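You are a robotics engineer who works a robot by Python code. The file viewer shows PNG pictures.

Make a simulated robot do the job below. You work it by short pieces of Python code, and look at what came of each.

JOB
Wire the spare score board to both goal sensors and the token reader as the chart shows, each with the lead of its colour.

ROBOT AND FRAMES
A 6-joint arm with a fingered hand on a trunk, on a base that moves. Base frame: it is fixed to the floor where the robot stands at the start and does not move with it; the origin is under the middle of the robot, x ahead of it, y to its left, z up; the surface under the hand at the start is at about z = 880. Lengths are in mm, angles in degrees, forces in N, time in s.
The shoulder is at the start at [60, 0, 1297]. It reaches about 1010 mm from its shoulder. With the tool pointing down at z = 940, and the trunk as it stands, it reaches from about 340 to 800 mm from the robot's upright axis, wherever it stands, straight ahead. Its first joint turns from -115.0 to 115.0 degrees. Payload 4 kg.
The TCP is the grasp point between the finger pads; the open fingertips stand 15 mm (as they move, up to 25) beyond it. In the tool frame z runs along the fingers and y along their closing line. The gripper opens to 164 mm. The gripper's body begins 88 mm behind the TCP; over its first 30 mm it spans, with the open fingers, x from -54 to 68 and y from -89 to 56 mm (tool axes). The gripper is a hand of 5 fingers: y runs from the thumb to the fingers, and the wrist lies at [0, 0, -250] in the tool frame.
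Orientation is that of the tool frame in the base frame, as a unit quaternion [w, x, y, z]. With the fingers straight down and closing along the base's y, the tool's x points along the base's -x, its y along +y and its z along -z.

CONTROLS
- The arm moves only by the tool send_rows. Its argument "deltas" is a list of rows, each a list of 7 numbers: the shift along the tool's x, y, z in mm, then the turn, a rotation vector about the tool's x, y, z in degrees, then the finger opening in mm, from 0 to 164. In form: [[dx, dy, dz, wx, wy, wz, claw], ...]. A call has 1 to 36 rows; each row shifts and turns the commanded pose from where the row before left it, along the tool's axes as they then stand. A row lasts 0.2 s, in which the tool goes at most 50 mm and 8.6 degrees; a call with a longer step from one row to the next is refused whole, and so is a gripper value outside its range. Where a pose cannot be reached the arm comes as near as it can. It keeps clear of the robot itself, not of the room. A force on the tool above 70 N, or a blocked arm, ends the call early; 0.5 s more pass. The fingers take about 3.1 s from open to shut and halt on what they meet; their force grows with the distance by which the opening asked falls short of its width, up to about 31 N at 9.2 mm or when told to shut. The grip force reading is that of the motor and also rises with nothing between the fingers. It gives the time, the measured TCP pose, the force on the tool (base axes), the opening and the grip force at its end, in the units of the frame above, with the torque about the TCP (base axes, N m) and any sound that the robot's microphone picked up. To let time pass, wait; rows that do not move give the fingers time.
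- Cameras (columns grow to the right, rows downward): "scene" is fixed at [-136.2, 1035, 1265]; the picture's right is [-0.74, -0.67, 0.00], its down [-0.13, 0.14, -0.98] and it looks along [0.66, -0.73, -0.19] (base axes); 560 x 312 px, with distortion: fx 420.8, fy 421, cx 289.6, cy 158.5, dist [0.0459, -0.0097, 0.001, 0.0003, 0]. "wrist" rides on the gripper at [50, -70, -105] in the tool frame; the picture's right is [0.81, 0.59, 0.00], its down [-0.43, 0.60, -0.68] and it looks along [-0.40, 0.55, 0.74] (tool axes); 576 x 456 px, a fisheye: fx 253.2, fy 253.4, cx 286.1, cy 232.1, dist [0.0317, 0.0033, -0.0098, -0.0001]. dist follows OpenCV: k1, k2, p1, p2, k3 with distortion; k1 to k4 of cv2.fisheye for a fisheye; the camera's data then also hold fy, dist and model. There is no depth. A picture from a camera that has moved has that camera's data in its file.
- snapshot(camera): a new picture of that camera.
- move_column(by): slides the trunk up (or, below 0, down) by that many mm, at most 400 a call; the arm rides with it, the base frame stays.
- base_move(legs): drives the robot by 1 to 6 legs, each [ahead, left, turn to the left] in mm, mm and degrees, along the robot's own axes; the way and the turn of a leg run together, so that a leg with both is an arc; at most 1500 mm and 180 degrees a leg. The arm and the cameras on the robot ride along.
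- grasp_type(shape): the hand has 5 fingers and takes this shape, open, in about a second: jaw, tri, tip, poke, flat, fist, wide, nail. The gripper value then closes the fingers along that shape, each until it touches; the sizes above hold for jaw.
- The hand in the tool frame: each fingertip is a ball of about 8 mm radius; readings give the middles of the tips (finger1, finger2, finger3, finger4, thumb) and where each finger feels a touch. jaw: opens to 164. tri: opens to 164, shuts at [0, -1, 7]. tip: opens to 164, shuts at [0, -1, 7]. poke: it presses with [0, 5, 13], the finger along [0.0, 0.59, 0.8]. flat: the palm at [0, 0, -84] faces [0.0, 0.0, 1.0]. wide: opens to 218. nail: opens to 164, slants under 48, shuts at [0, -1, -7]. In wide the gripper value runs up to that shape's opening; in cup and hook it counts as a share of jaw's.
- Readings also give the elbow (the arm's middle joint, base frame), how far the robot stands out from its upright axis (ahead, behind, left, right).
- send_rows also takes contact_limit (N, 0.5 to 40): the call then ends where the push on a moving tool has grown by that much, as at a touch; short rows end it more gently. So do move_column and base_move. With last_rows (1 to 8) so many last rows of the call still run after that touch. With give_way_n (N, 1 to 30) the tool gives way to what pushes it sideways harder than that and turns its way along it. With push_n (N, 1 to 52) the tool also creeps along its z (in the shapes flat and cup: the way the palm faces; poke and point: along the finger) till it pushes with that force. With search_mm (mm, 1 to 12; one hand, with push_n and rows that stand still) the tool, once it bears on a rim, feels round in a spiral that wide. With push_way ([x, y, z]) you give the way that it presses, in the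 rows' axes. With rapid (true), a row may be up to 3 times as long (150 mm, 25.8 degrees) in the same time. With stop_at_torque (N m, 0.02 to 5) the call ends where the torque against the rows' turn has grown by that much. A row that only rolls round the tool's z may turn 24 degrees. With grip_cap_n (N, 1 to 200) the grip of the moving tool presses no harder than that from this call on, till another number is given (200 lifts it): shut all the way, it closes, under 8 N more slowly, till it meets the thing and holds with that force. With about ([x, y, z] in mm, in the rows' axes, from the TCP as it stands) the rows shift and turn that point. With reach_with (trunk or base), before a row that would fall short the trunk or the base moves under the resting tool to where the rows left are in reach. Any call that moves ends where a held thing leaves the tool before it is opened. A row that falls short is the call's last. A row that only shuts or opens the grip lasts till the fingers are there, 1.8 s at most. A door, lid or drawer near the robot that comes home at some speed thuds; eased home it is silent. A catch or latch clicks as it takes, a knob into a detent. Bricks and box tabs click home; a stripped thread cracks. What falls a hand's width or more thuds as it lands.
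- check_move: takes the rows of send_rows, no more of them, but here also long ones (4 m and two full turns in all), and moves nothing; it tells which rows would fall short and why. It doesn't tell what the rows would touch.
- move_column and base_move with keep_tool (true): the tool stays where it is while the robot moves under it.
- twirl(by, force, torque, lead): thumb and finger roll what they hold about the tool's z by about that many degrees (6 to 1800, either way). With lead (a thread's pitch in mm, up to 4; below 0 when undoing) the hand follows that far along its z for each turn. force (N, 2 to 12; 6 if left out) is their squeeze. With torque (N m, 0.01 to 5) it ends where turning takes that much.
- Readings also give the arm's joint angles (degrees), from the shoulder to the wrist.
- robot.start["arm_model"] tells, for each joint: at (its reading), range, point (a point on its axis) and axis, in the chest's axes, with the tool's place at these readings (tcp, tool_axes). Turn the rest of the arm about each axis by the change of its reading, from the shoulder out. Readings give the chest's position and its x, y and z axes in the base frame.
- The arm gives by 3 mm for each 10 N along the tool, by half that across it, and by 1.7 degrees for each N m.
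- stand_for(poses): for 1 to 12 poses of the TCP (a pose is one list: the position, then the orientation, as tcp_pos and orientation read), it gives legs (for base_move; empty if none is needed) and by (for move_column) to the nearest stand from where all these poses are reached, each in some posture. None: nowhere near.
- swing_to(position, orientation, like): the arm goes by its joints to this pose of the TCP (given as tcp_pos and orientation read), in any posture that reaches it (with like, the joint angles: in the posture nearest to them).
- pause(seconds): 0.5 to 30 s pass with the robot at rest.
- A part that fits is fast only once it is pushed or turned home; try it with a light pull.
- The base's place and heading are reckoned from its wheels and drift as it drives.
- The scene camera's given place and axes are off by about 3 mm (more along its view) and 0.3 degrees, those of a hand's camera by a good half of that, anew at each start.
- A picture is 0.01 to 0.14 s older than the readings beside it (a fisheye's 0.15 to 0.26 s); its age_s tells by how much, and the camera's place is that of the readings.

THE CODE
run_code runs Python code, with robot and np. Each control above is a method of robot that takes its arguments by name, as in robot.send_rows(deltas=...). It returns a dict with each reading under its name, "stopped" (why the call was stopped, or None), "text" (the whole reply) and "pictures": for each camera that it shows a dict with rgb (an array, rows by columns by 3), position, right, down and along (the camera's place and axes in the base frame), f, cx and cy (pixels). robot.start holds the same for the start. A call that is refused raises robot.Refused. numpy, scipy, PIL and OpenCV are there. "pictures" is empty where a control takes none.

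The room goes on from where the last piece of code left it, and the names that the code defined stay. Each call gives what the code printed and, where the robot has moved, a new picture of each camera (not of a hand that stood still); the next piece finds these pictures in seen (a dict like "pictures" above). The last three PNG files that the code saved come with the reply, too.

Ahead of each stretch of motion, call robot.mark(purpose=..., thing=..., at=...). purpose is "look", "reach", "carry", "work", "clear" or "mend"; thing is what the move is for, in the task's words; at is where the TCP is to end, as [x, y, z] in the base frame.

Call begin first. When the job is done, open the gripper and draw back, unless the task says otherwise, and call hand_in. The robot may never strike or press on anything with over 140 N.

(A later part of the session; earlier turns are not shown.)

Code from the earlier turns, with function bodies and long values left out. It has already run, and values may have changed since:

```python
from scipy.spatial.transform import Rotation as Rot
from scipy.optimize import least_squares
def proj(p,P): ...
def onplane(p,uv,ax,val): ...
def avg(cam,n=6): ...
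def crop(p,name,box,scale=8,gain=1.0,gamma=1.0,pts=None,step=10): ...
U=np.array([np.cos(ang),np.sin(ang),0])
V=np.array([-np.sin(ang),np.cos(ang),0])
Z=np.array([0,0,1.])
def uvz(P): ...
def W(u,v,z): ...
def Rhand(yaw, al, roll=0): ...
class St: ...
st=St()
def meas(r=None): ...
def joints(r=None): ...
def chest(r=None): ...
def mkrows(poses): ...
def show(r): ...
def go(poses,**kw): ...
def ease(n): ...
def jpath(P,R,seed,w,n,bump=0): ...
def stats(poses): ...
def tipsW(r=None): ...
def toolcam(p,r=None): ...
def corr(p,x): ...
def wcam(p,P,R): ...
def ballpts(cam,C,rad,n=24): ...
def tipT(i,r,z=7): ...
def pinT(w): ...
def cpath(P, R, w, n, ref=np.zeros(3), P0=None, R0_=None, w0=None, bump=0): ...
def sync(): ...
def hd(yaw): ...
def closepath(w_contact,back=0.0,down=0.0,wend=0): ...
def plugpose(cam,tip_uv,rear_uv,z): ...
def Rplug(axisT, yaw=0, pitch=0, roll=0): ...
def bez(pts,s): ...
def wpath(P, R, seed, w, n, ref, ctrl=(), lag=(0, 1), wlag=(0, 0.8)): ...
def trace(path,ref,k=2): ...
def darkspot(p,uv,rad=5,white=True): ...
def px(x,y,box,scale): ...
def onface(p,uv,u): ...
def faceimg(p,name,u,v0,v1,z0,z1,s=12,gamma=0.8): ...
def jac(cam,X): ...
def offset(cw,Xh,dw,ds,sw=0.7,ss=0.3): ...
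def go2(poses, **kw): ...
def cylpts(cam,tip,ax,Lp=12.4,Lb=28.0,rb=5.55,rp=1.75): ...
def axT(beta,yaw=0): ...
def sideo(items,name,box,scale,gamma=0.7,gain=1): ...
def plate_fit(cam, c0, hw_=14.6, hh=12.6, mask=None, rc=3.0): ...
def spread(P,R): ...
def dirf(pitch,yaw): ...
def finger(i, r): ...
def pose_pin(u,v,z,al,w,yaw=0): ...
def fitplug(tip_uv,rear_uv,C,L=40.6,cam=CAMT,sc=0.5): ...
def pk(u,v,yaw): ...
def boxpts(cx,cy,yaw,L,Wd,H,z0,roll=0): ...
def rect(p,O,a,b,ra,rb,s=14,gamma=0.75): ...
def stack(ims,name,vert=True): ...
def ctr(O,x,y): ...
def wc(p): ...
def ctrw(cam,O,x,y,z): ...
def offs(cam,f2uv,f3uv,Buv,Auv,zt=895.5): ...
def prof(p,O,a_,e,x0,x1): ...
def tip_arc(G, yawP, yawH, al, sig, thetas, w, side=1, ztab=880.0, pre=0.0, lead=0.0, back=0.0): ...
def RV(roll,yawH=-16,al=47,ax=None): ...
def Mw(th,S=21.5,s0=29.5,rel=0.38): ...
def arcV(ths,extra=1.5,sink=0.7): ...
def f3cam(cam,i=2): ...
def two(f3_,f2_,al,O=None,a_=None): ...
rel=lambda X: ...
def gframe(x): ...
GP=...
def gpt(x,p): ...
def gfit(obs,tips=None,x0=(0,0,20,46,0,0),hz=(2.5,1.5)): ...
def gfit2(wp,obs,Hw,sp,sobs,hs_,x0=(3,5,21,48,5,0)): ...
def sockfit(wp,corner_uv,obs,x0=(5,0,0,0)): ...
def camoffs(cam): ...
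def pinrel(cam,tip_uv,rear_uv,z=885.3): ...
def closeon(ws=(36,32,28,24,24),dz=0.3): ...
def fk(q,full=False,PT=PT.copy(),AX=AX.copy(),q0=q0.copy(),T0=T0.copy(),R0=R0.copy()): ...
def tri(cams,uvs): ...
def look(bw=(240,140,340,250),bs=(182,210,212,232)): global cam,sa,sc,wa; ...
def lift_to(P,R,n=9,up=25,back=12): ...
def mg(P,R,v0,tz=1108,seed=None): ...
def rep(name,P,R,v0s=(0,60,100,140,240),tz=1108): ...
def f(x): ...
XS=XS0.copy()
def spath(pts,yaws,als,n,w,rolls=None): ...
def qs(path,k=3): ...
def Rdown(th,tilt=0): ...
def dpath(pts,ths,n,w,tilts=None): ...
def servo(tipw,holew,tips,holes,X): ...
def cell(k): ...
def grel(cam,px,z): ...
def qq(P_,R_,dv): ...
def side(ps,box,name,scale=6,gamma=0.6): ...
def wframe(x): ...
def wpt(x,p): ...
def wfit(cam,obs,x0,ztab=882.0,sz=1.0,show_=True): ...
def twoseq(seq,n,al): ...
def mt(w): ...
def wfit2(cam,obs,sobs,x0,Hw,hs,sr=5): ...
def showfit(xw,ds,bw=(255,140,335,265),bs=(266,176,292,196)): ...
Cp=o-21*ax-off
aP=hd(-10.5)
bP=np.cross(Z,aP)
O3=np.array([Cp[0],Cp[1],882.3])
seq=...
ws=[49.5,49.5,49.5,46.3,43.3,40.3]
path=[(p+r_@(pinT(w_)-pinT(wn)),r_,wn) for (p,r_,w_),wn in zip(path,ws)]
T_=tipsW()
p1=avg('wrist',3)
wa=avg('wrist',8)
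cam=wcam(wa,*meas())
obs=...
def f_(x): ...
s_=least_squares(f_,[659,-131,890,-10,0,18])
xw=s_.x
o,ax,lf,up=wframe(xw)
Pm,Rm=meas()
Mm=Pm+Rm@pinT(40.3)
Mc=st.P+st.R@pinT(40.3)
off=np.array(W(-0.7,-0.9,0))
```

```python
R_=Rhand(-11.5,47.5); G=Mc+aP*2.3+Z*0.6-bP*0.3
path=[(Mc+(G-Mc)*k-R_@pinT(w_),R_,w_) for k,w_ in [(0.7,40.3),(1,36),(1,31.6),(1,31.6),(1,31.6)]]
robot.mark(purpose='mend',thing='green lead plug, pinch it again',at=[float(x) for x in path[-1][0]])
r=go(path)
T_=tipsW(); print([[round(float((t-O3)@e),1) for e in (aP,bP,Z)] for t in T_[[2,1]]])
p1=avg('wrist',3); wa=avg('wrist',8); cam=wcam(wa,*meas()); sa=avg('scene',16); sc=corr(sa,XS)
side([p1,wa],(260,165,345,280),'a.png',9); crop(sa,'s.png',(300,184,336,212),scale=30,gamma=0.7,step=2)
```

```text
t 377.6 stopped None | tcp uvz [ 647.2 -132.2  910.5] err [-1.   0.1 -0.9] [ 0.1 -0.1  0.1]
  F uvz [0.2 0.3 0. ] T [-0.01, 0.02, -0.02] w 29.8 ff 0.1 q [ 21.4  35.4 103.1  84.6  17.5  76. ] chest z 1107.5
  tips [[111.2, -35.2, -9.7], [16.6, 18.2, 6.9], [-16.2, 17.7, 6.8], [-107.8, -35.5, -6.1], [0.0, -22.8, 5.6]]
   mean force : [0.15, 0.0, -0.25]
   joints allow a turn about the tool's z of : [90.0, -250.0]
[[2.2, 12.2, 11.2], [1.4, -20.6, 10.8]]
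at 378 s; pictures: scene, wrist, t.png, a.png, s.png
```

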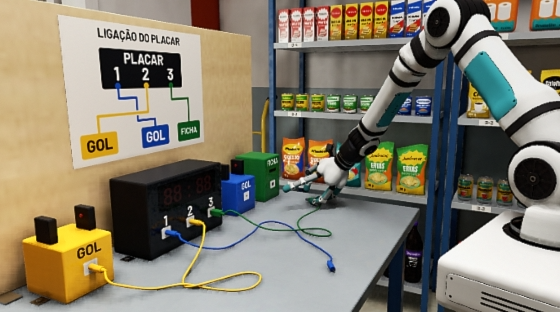

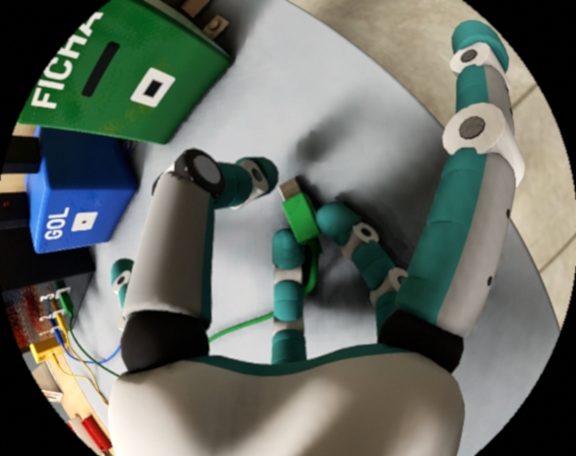

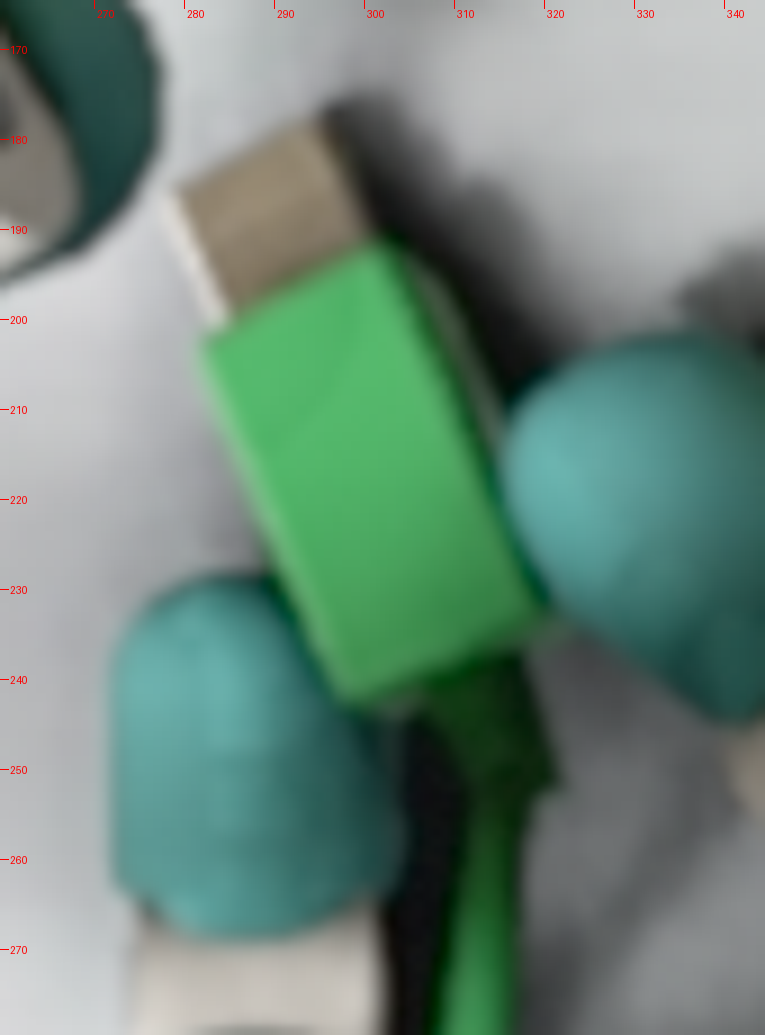

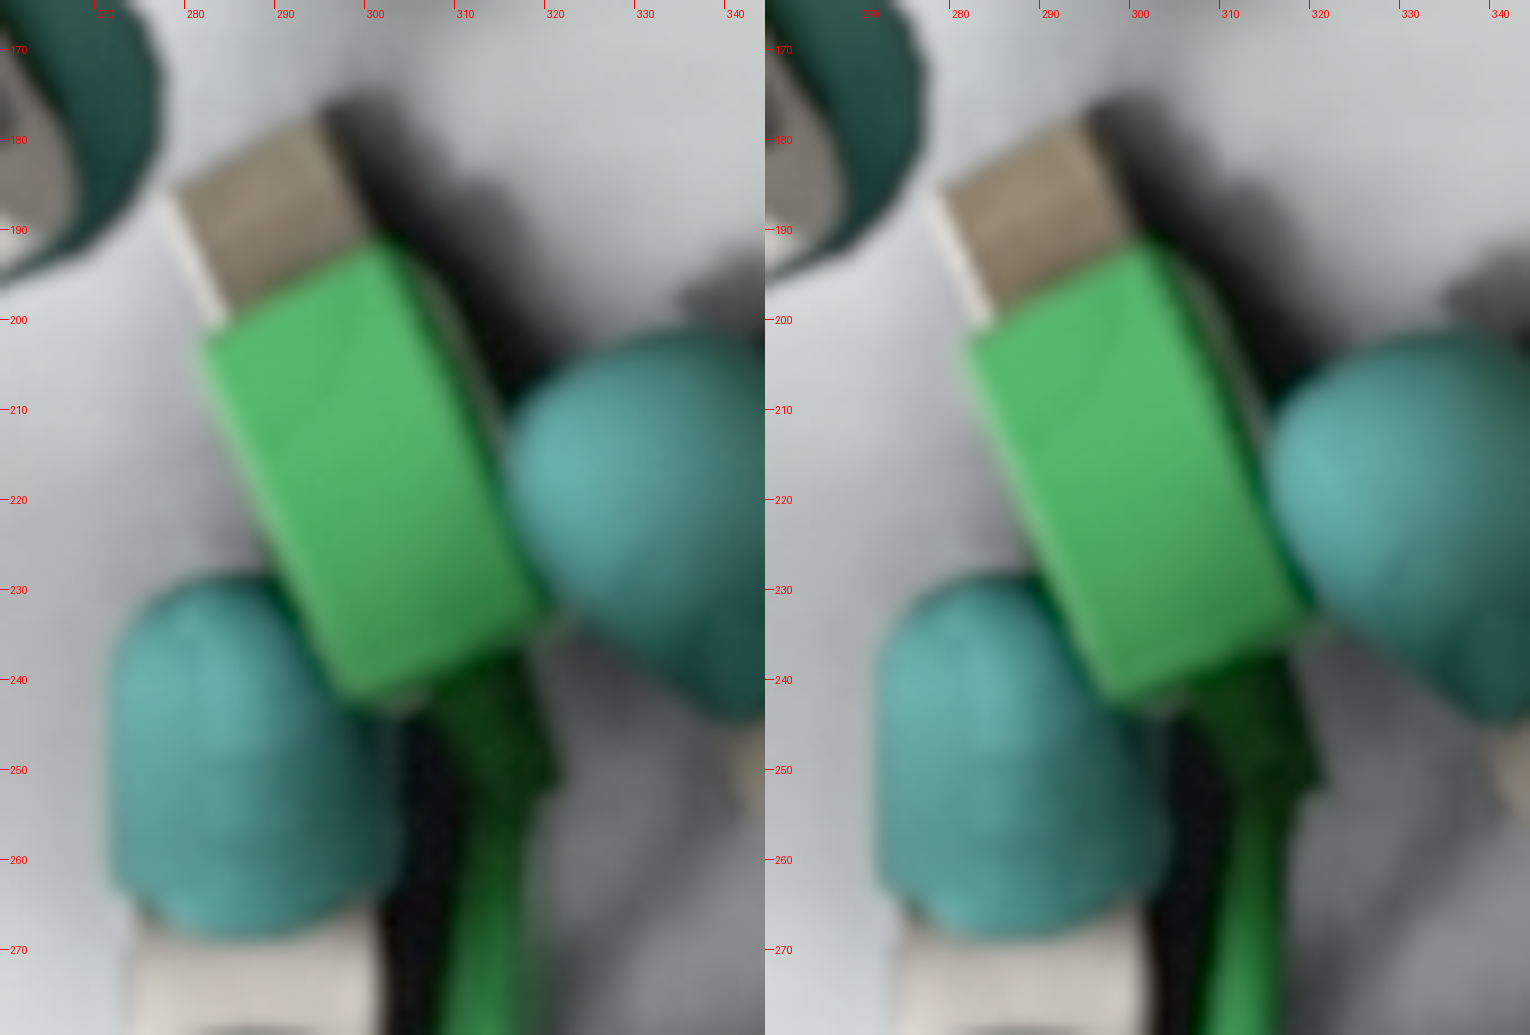

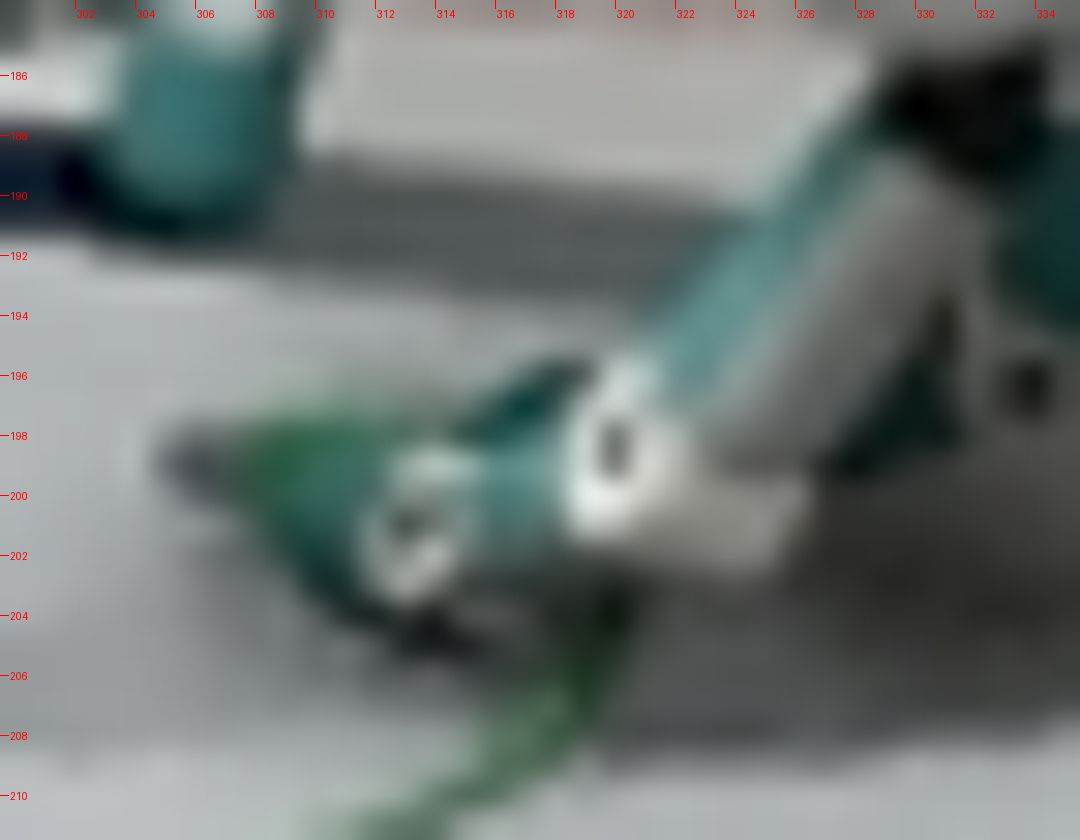

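```python
obs={'FL':(282,202),'FR':(302.7,190.7),'RL':(297.7,243.5),'RR':(320.5,233),'NL':(279,186),'NR':(294.5,178),'N0L':(285.3,199.5),'N0R':(300.3,191.3),'REL':(316,252)}
def f_(x):
    e=[(proj(cam,wpt(x,np.array(GP[k])*1.05))[0]-uv)/0.8 for k,uv in obs.items()]
    lo=min(wpt(x,(a_,l,u_))[2] for a_ in (0,-28) for l in (-7.4,7.4) for u_ in (-6.5,6.5))
    return np.r_[np.concatenate(e),(lo-881.5)/1.5]
s_=least_squares(f_,[659,-131,890,-10,0,12]); xw=s_.x; print(xw.round(1),round(s_.cost,1),np.sqrt(np.diag(np.linalg.inv(s_.jac.T@s_.jac))).round(1))
o,ax,lf,up=wframe(xw); print([[round(float((t+off-o)@e),1) for e in (ax,lf,up)] for t in tipsW()[[2,1]]])
crop(wa,'w.png',(270,165,340,270),scale=10,gamma=0.6,step=5,pts=np.vstack([proj(cam,wpt(xw,np.array(GP[k])*1.05)) for k in list(obs)+['FRb','RRb']]))
```

```text
[ 660.7 -135.5  885.7  -15.6   -0.     5.9] 9.5 [0.3 0.5 1.  1.1 2.8 3.7]
[[-23.9, 14.8, 6.3], [-21.7, -17.8, 9.2]]
at 378 s; pictures: w.png
```

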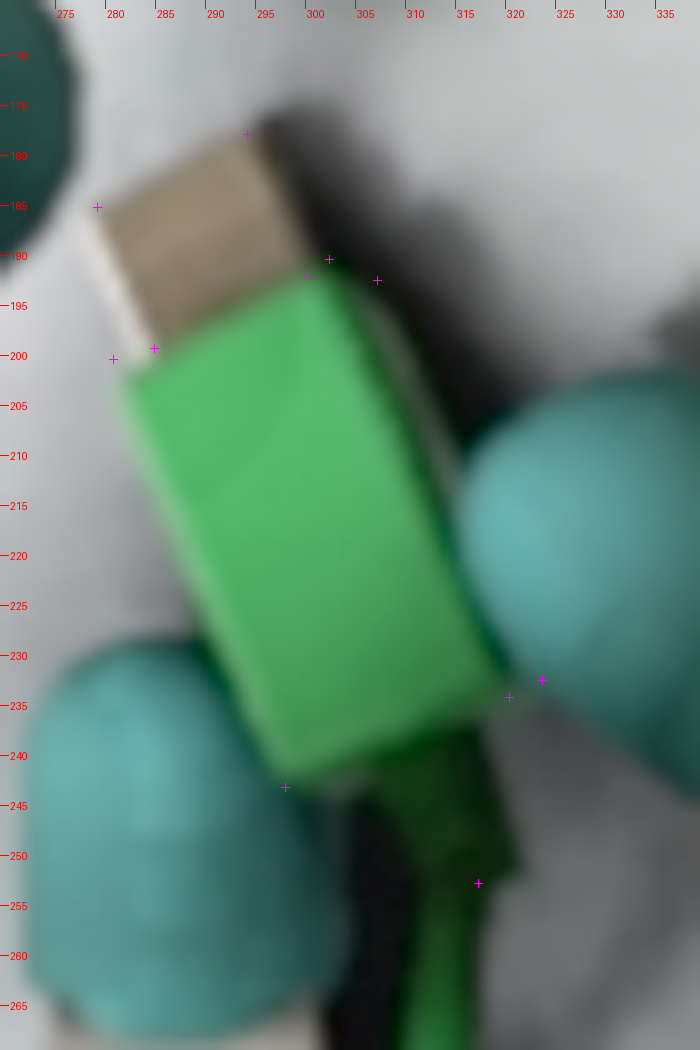

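```python
G=st.P+st.R@pinT(31.6); R0_=st.R.copy()
pre=[(G-Z*1.5-R0_@pinT(31.6),R0_,31.6),(G-Z*2.6-R0_@pinT(31.6),R0_,31.6),(G-Z*2.6-R0_@pinT(29.5),R0_,28.4),(G-Z*2.2-R0_@pinT(28),R0_,25.2)]
r=go(pre)
wa=avg('wrist',3); cam=wcam(wa,*meas()); p1=wa
a=st.P+st.R@pinT(25.2); R1=Rhand(2,39); b=W(738.5,-116,925.5); rv=Rot.from_matrix(R1@st.R.T).as_rotvec(); path=[]
for i,s_ in enumerate(ease(10)):
    R_=Rot.from_rotvec(rv*s_).as_matrix()@st.R; w_=25.2 if i<3 else 22
    path.append((bez([a,a+Z*22+U*4,b-U*35+Z*1,b],s_)-R_@pinT(w_),R_,w_))
stats(path); qs(path,5)
p2=avg('wrist',6); side([p1,p2],(260,165,345,280),'a.png',8)
```

```text
t 380.1 stopped None | tcp uvz [ 646.9 -131.1  906.7] err [-0.2  1.  -1.5] [ 0.1 -0.1  0.1]
  F uvz [ 0.4  0.1 -1. ] T [0.03, 0.04, 0.03] w 25.3 ff 0.0 q [ 21.3  35.8 103.3  86.3  17.4  74.2] chest z 1107.5
  tips [[100.5, -32.9, -1.1], [13.5, 8.9, 3.4], [-14.3, 10.9, 4.5], [-98.9, -31.6, -0.5], [-0.3, -10.1, 1.3]]
   touch : [None, [7.4, 8.9, 3.6], [-8.2, 10.7, 5.1], None, None]
   joints allow a turn about the tool's z of : [100.0, -250.0]
n 10 max step 17.1 2.1
[21. 37. 98. 84. 23. 73.] 49 0.0
[19. 44. 88. 82. 28. 73.] 53 0.0
least 44
at 381 s; pictures: scene, wrist, t.png, a.png
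```

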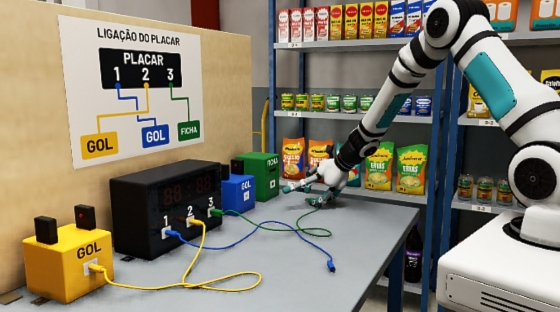

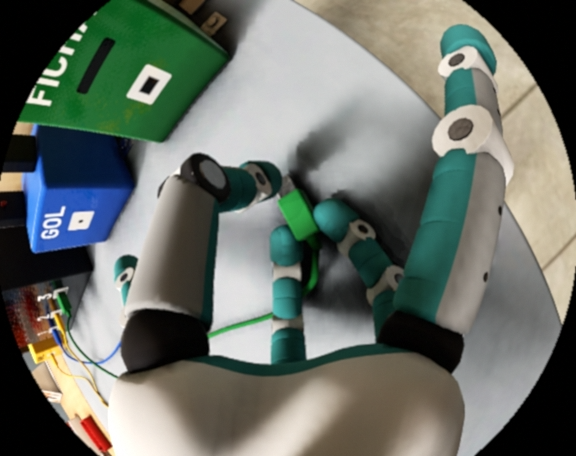

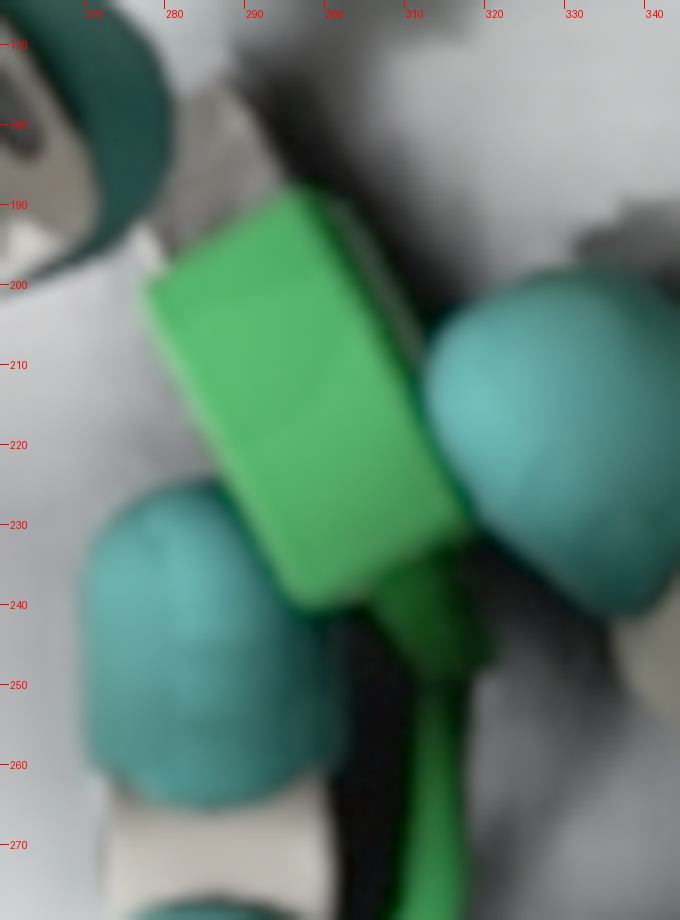

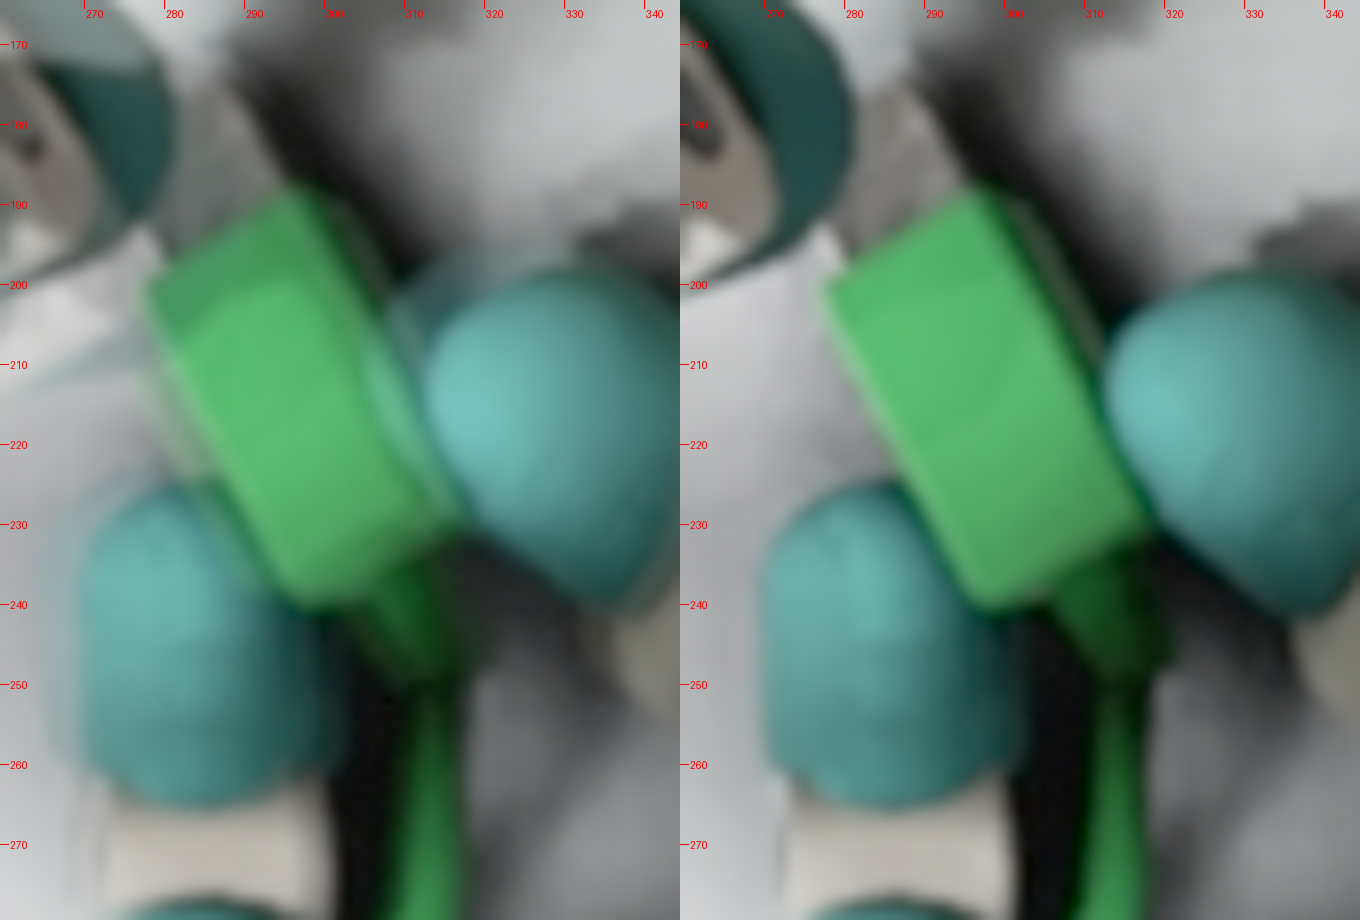

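```python
a=st.P+st.R@pinT(25.2); R1=Rhand(3,38,-4); b=W(737,-116,925.5); rv=Rot.from_matrix(R1@st.R.T).as_rotvec(); path=[]
for i,s_ in enumerate(ease(9)):
    R_=Rot.from_rotvec(rv*s_).as_matrix()@st.R
    path.append((bez([a,a+Z*22+U*4,b-U*35+Z*1,b],s_)-R_@pinT(25.2),R_,25.2))
stats(path); qs(path,5)
robot.mark(purpose='carry',thing='green lead plug to the token reader',at=[float(x) for x in path[-1][0]])
r=go(path)
p1=avg('wrist',2); wa=avg('wrist',10); cam=wcam(wa,*meas()); sa=avg('scene',24); sc=corr(sa,XS)
crop(sa,'s.png',(266,176,292,196),scale=42,gamma=0.6,step=2)
crop(wa,'w.png',(255,140,335,265),scale=9,gamma=0.55,step=5)
```

```text
n 9 max step 18.8 2.7
[20. 37. 98. 88. 23. 68.] 49 0.0
[19. 43. 90. 88. 27. 64.] 54 0.0
least 44
t 381.5 stopped stopped in row 1: the held thing left the tool; the commanded pose is now the measured one | tcp uvz [ 646.6 -131.2  907.2] err [-95.1 -16.6 -35.7] [  2.1  10.1 -14.7]
  F uvz [0.  0.4 0.1] T [0.02, 0.01, 0.01] w 25.7 ff 0.1 q [ 21.4  35.7 103.4  86.2  17.4  74.3] chest z 1107.5
  tips [[112.9, -37.5, -10.9], [14.7, 17.3, 6.0], [-13.8, 17.8, 7.4], [-112.4, -37.6, -10.7], [-0.3, -20.5, 6.4]]
   touch : [None, [7.9, 18.1, 6.7], [-8.3, 18.9, 7.8], None, None]
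   joints allow a turn about the tool's z of : [100.0, -250.0]
   stopped in row 1 : the held thing left the tool; the commanded pose is now the measured one
at 382 s; pictures: scene, wrist, s.png, w.png
```

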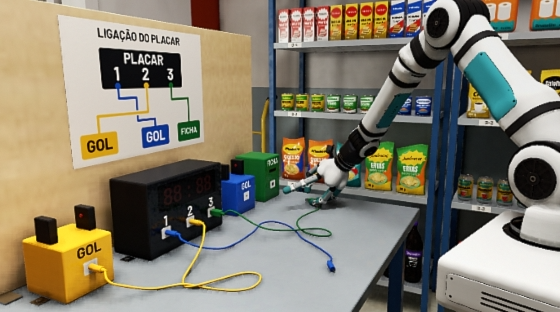

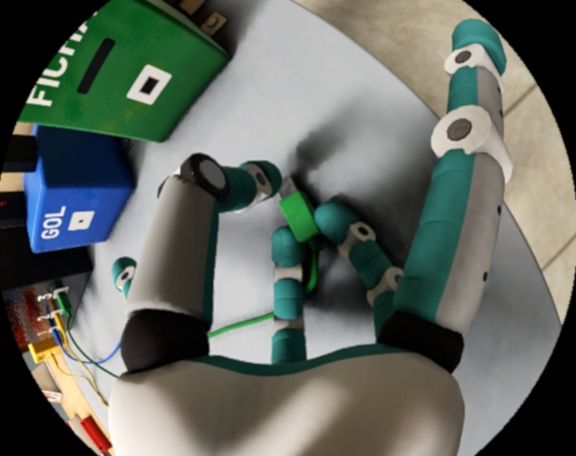

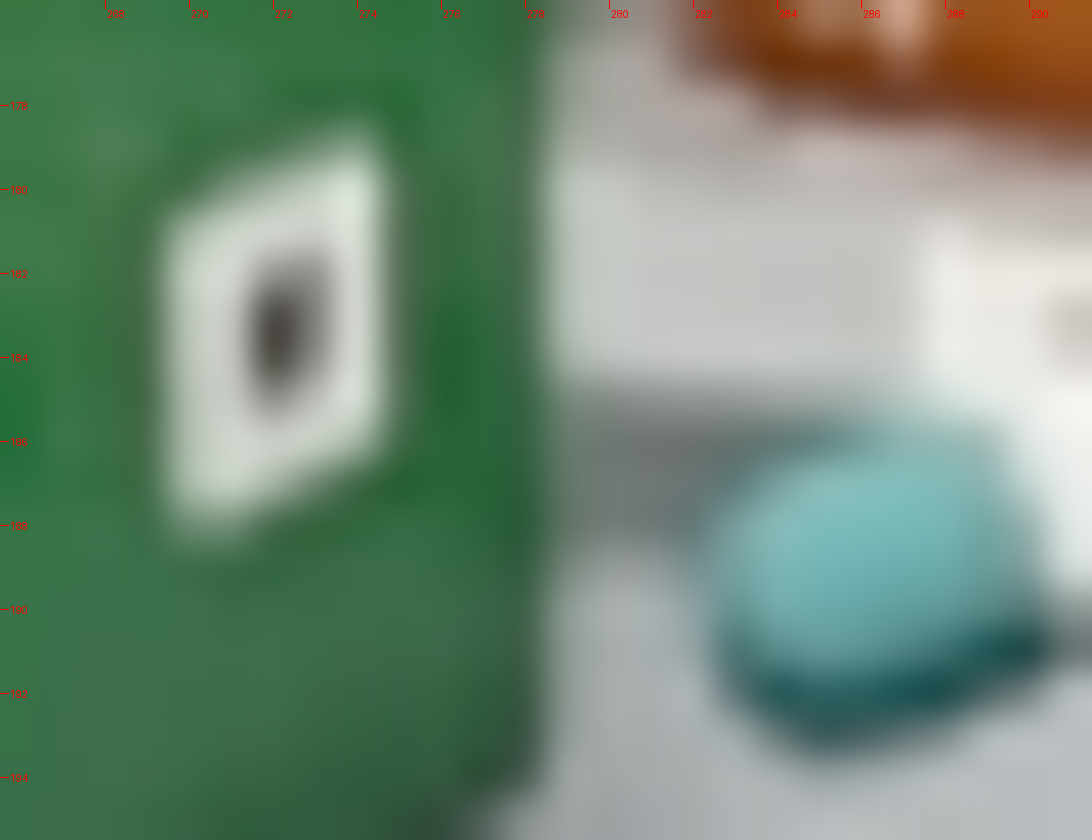

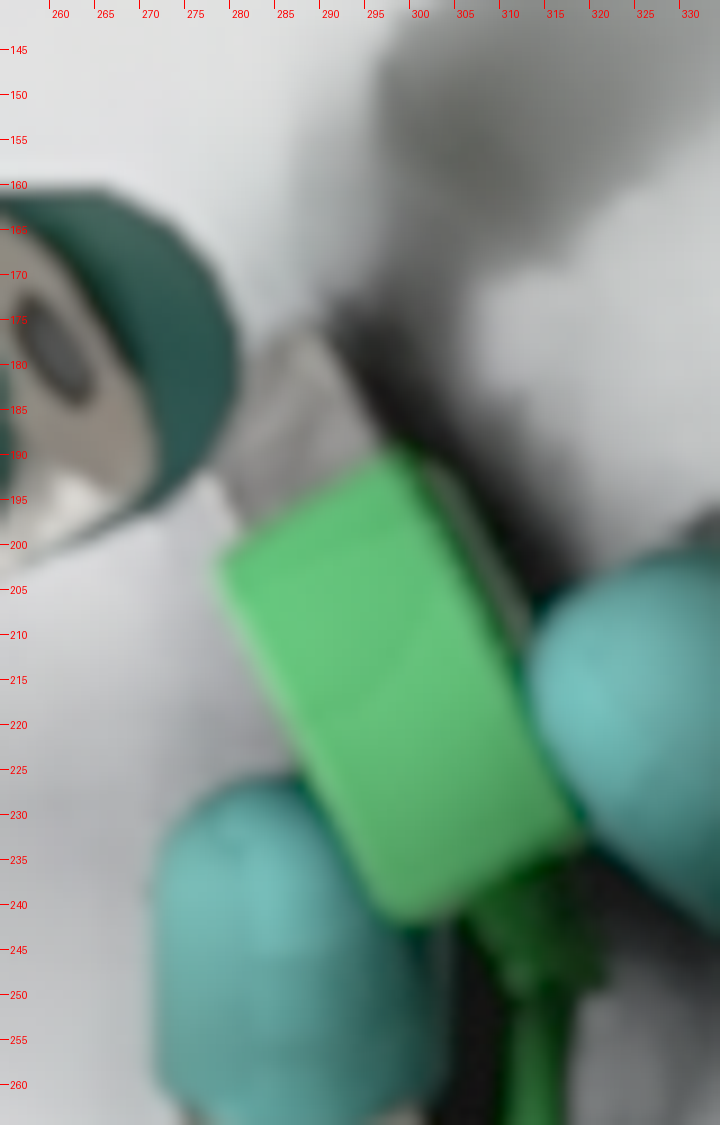

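```python
sync(); st.w=25.2
a=st.P+st.R@pinT(25.2); rv=Rot.from_matrix(R1@st.R.T).as_rotvec(); path=[]
for i,s_ in enumerate(ease(9)):
    R_=Rot.from_rotvec(rv*s_).as_matrix()@st.R
    path.append((bez([a,a+Z*22+U*4,b-U*35+Z*1,b],s_)-R_@pinT(25.2),R_,25.2))
r=go(path)
p1=avg('wrist',2); wa=avg('wrist',10); cam=wcam(wa,*meas()); sa=avg('scene',24); sc=corr(sa,XS)
crop(sa,'s.png',(266,176,292,196),scale=42,gamma=0.6,step=2)
crop(wa,'w.png',(255,140,335,265),scale=9,gamma=0.55,step=5)
```

```text
t 383.9 stopped None | tcp uvz [ 745.1 -115.1  943. ] err [ 3.4 -0.6  0.1] [-0.1 -0.1 -0.1]
  F uvz [-0.4 -0.6  0.7] T [0.01, 0.01, -0.03] w 25.4 ff 0.0 q [18.8 42.8 89.4 88.1 26.7 64.2] chest z 1107.9
  tips [[112.9, -37.5, -10.9], [11.9, 16.5, 7.4], [-13.2, 16.9, 6.9], [-112.4, -37.6, -10.7], [-0.3, -20.5, 6.4]]
   touch : [None, [8.8, 15.9, 6.8], [-7.8, 16.6, 7.0], None, None]
   joints allow a turn about the tool's z of : [110.0, -230.0]
at 384 s; pictures: scene, wrist, s.png, w.png
```

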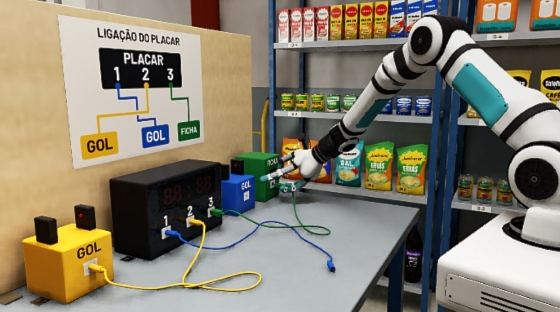

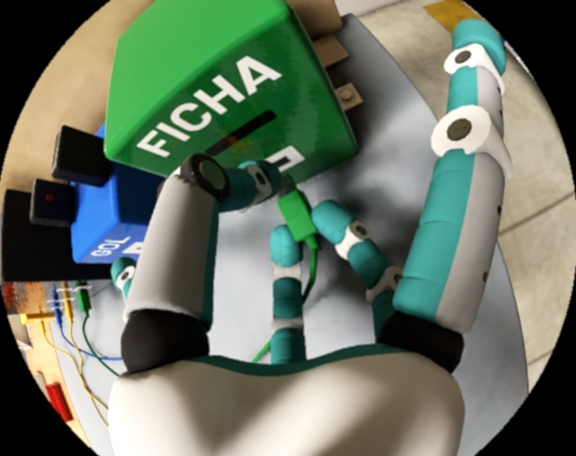

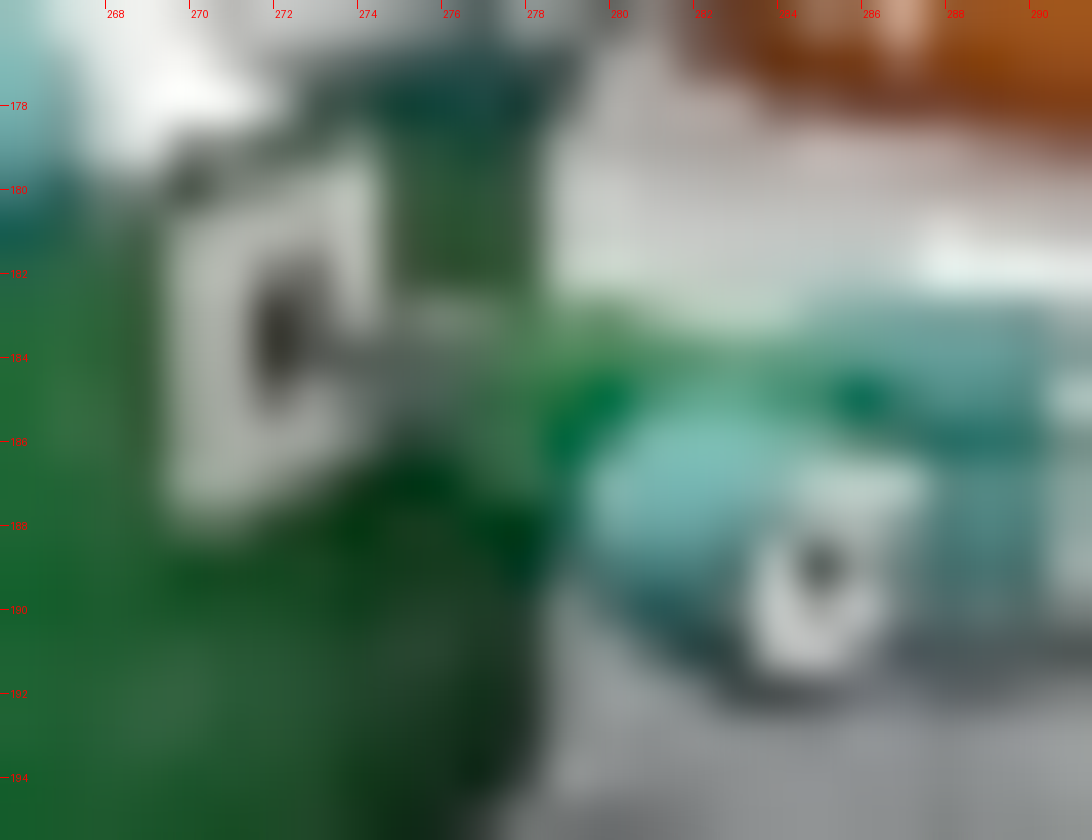

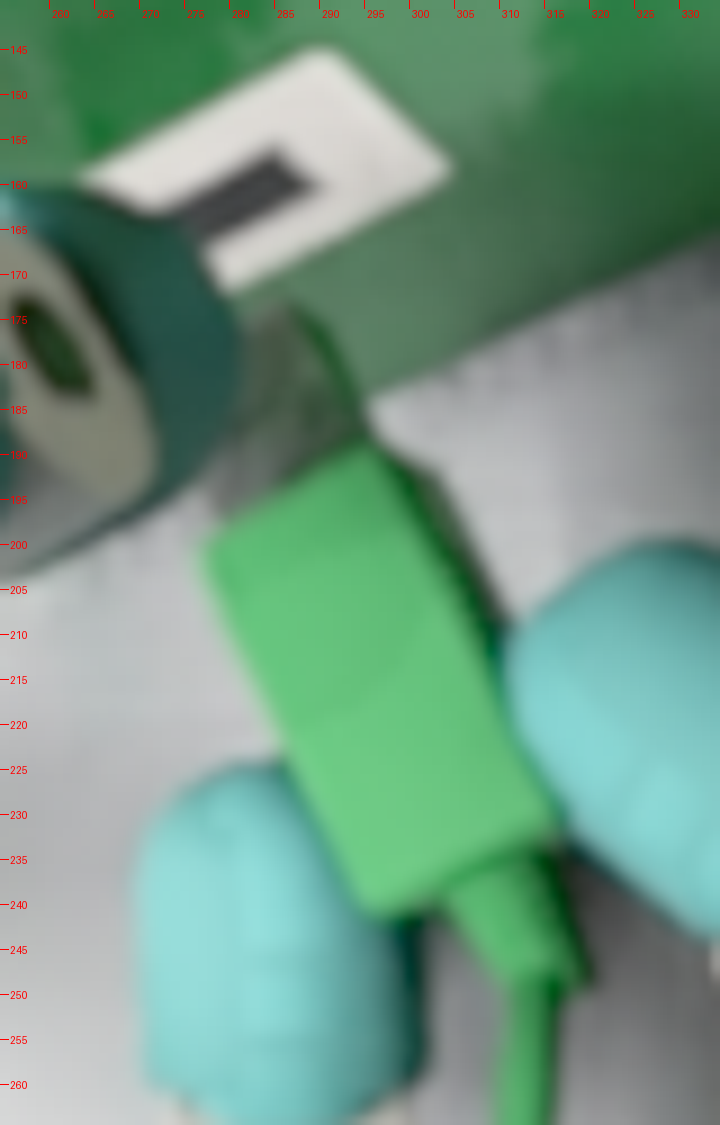

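```python
X=onface(cam,[(285,155.3),(290.7,160.3),(290.3,143.7),(306,158.5)],784.5); print([uvz(x).round(1) for x in X])
Hw=(X[0]+X[1])/2+V*6.9; print(uvz(Hw).round(1))
obs={'FL':(276.5,200),'FR':(296,188),'RL':(295,242.5),'RR':(317,231),'FRb':(303,191),'N0R':(294,188.5),'N0L':(279,198),'REL':(315.5,249.5),'NRt':(286.5,172.5)}
xw,ds=wfit2(cam,obs,{'NLm':(273,184.5),'FL':(277,184.3),'FR':(279.2,182.5),'MR':(283.6,183.6)},[765,-115,925,1,8,0],Hw,(272.3,183.4)); print(ds)
showfit(xw,ds)
o,ax,lf,up=wframe(xw); Pm,Rm=meas(); Mm=Pm+Rm@np.array([0,16.7,7]); print('pinch',uvz(Mm).round(1),'in plug axes',[round(float((Mm-o)@e),1) for e in (ax,lf,up)],'thumb',uvz(tipsW()[4]).round(1))
```

```text
[array([ 784.5, -123.9,  934.4]), array([ 784.5, -123.8,  925.4]), array([ 784.5, -131.6,  943.2]), array([ 784.5, -132. ,  917.9])]
[ 784.5 -116.9  929.9]
shoulder [ 762.9 -115.6  927.1] yaw,pitch,roll [ 3.4  7.5 -2.1] scale 1.029 cost 7.5 sd [0.3 0.3 0.6 0.7 1.7 2.  0. ]
hole - tip [ 9.3 -2.1  1.3]
[0.13097607 0.82073559]
pinch [ 740.4 -116.6  925.6] in plug axes [-22.6, 0.3, 1.5] thumb [ 762.6 -113.1  955.2]
at 384 s; pictures: s.png, w.png
```

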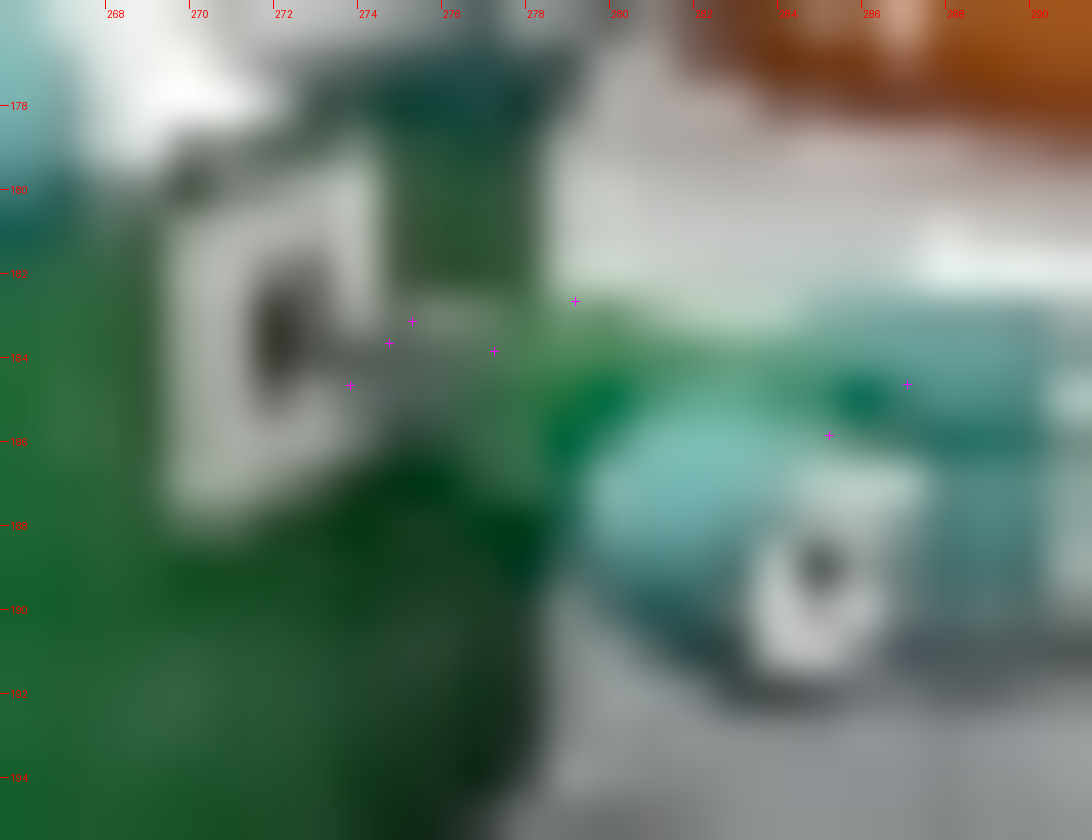

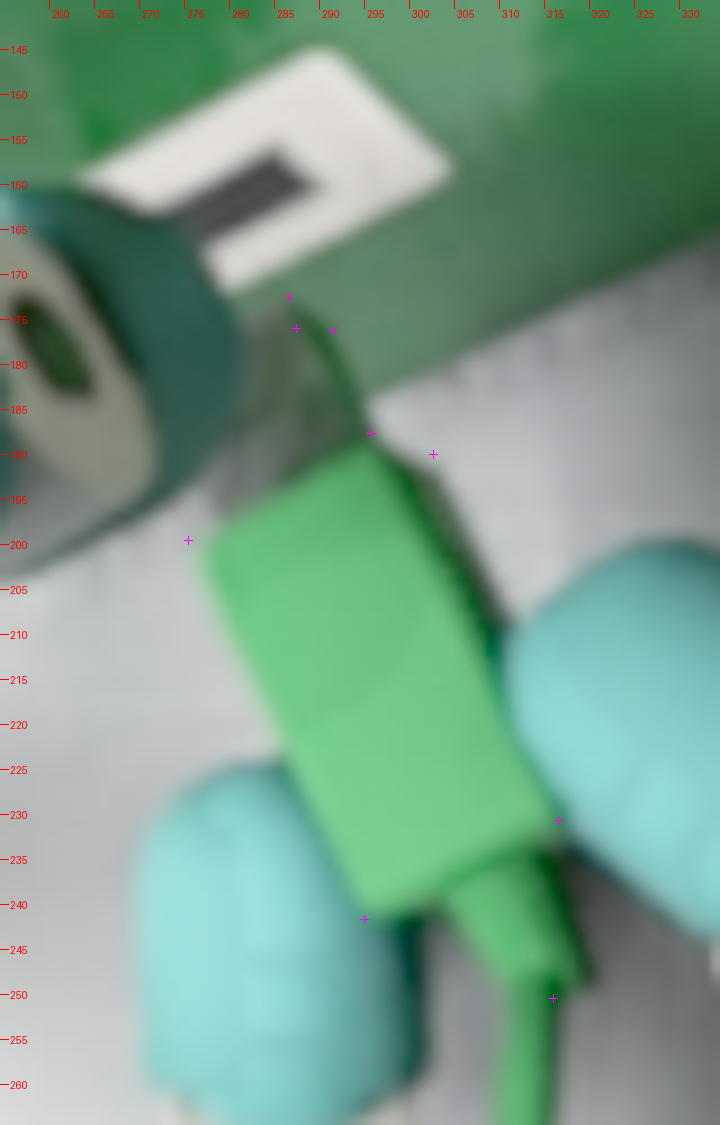

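```python
MT=np.array([0,16.7,7]); M0=st.P+st.R@MT; path=[]
for du,dv,dz,yw,al_,ro in [(2.5,-0.1,-0.1,1.8,37,-3),(5.5,-0.2,-0.3,0.5,35.7,-2),(8,-0.2,-0.4,0,35,-1.5),(10.2,-0.2,-0.4,0,35,-1.5),(12.2,-0.2,-0.2,0,35,-1.5),(14,-0.2,0.2,0,35,-1.5)]:
    R_=Rhand(yw,al_,ro); path.append((M0+W(du,dv,dz)-R_@MT,R_,25.2))
robot.mark(purpose='work',thing='green lead plug into the token reader',at=[float(x) for x in path[-1][0]+U*8])
r=go(path,contact_limit=3)
p1=avg('wrist',2); wa=avg('wrist',10); cam=wcam(wa,*meas()); sa=avg('scene',24); sc=corr(sa,XS)
Pm,Rm=meas(); print('pinch',uvz(Pm+Rm@MT).round(1),'dip',np.degrees(np.arcsin(-Rm[2,2])).round(1))
crop(sa,'s.png',(266,174,292,194),scale=42,gamma=0.6,step=2)
crop(wa,'w.png',(260,150,335,265),scale=10,gamma=0.55,step=5)
```

```text
t 385.8 stopped stopped in row 6: the force on the tool changed by as much as was asked; the commanded pose now lies on the row's line, as far along as the tool got | tcp uvz [ 752.8 -115.4  943.1] err [-2.1  0.3 -0.3] [-0.  -0.2  0. ]
  F uvz [-0.9 -0.4 -0.9] T [-0.01, -0.01, -0.04] w 25.3 ff 0.2 q [18.5 43.9 89.3 96.8 27.2 59.9] chest z 1107.9
  tips [[112.9, -37.5, -10.9], [11.9, 16.5, 7.4], [-12.6, 16.6, 7.2], [-112.4, -37.6, -10.7], [-0.3, -20.5, 6.4]]
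   touch : [None, [8.0, 16.8, 7.3], [-8.2, 16.8, 6.7], None, None]
   joints allow a turn about the tool's z of : [110.0, -230.0]
   stopped in row 6 : the force on the tool changed by as much as was asked; the commanded pose now lies on the row's line, as far along as the tool got
pinch [ 749.  -115.9  925.4] dip 34.8
at 386 s; pictures: scene, wrist, s.png, w.png
```

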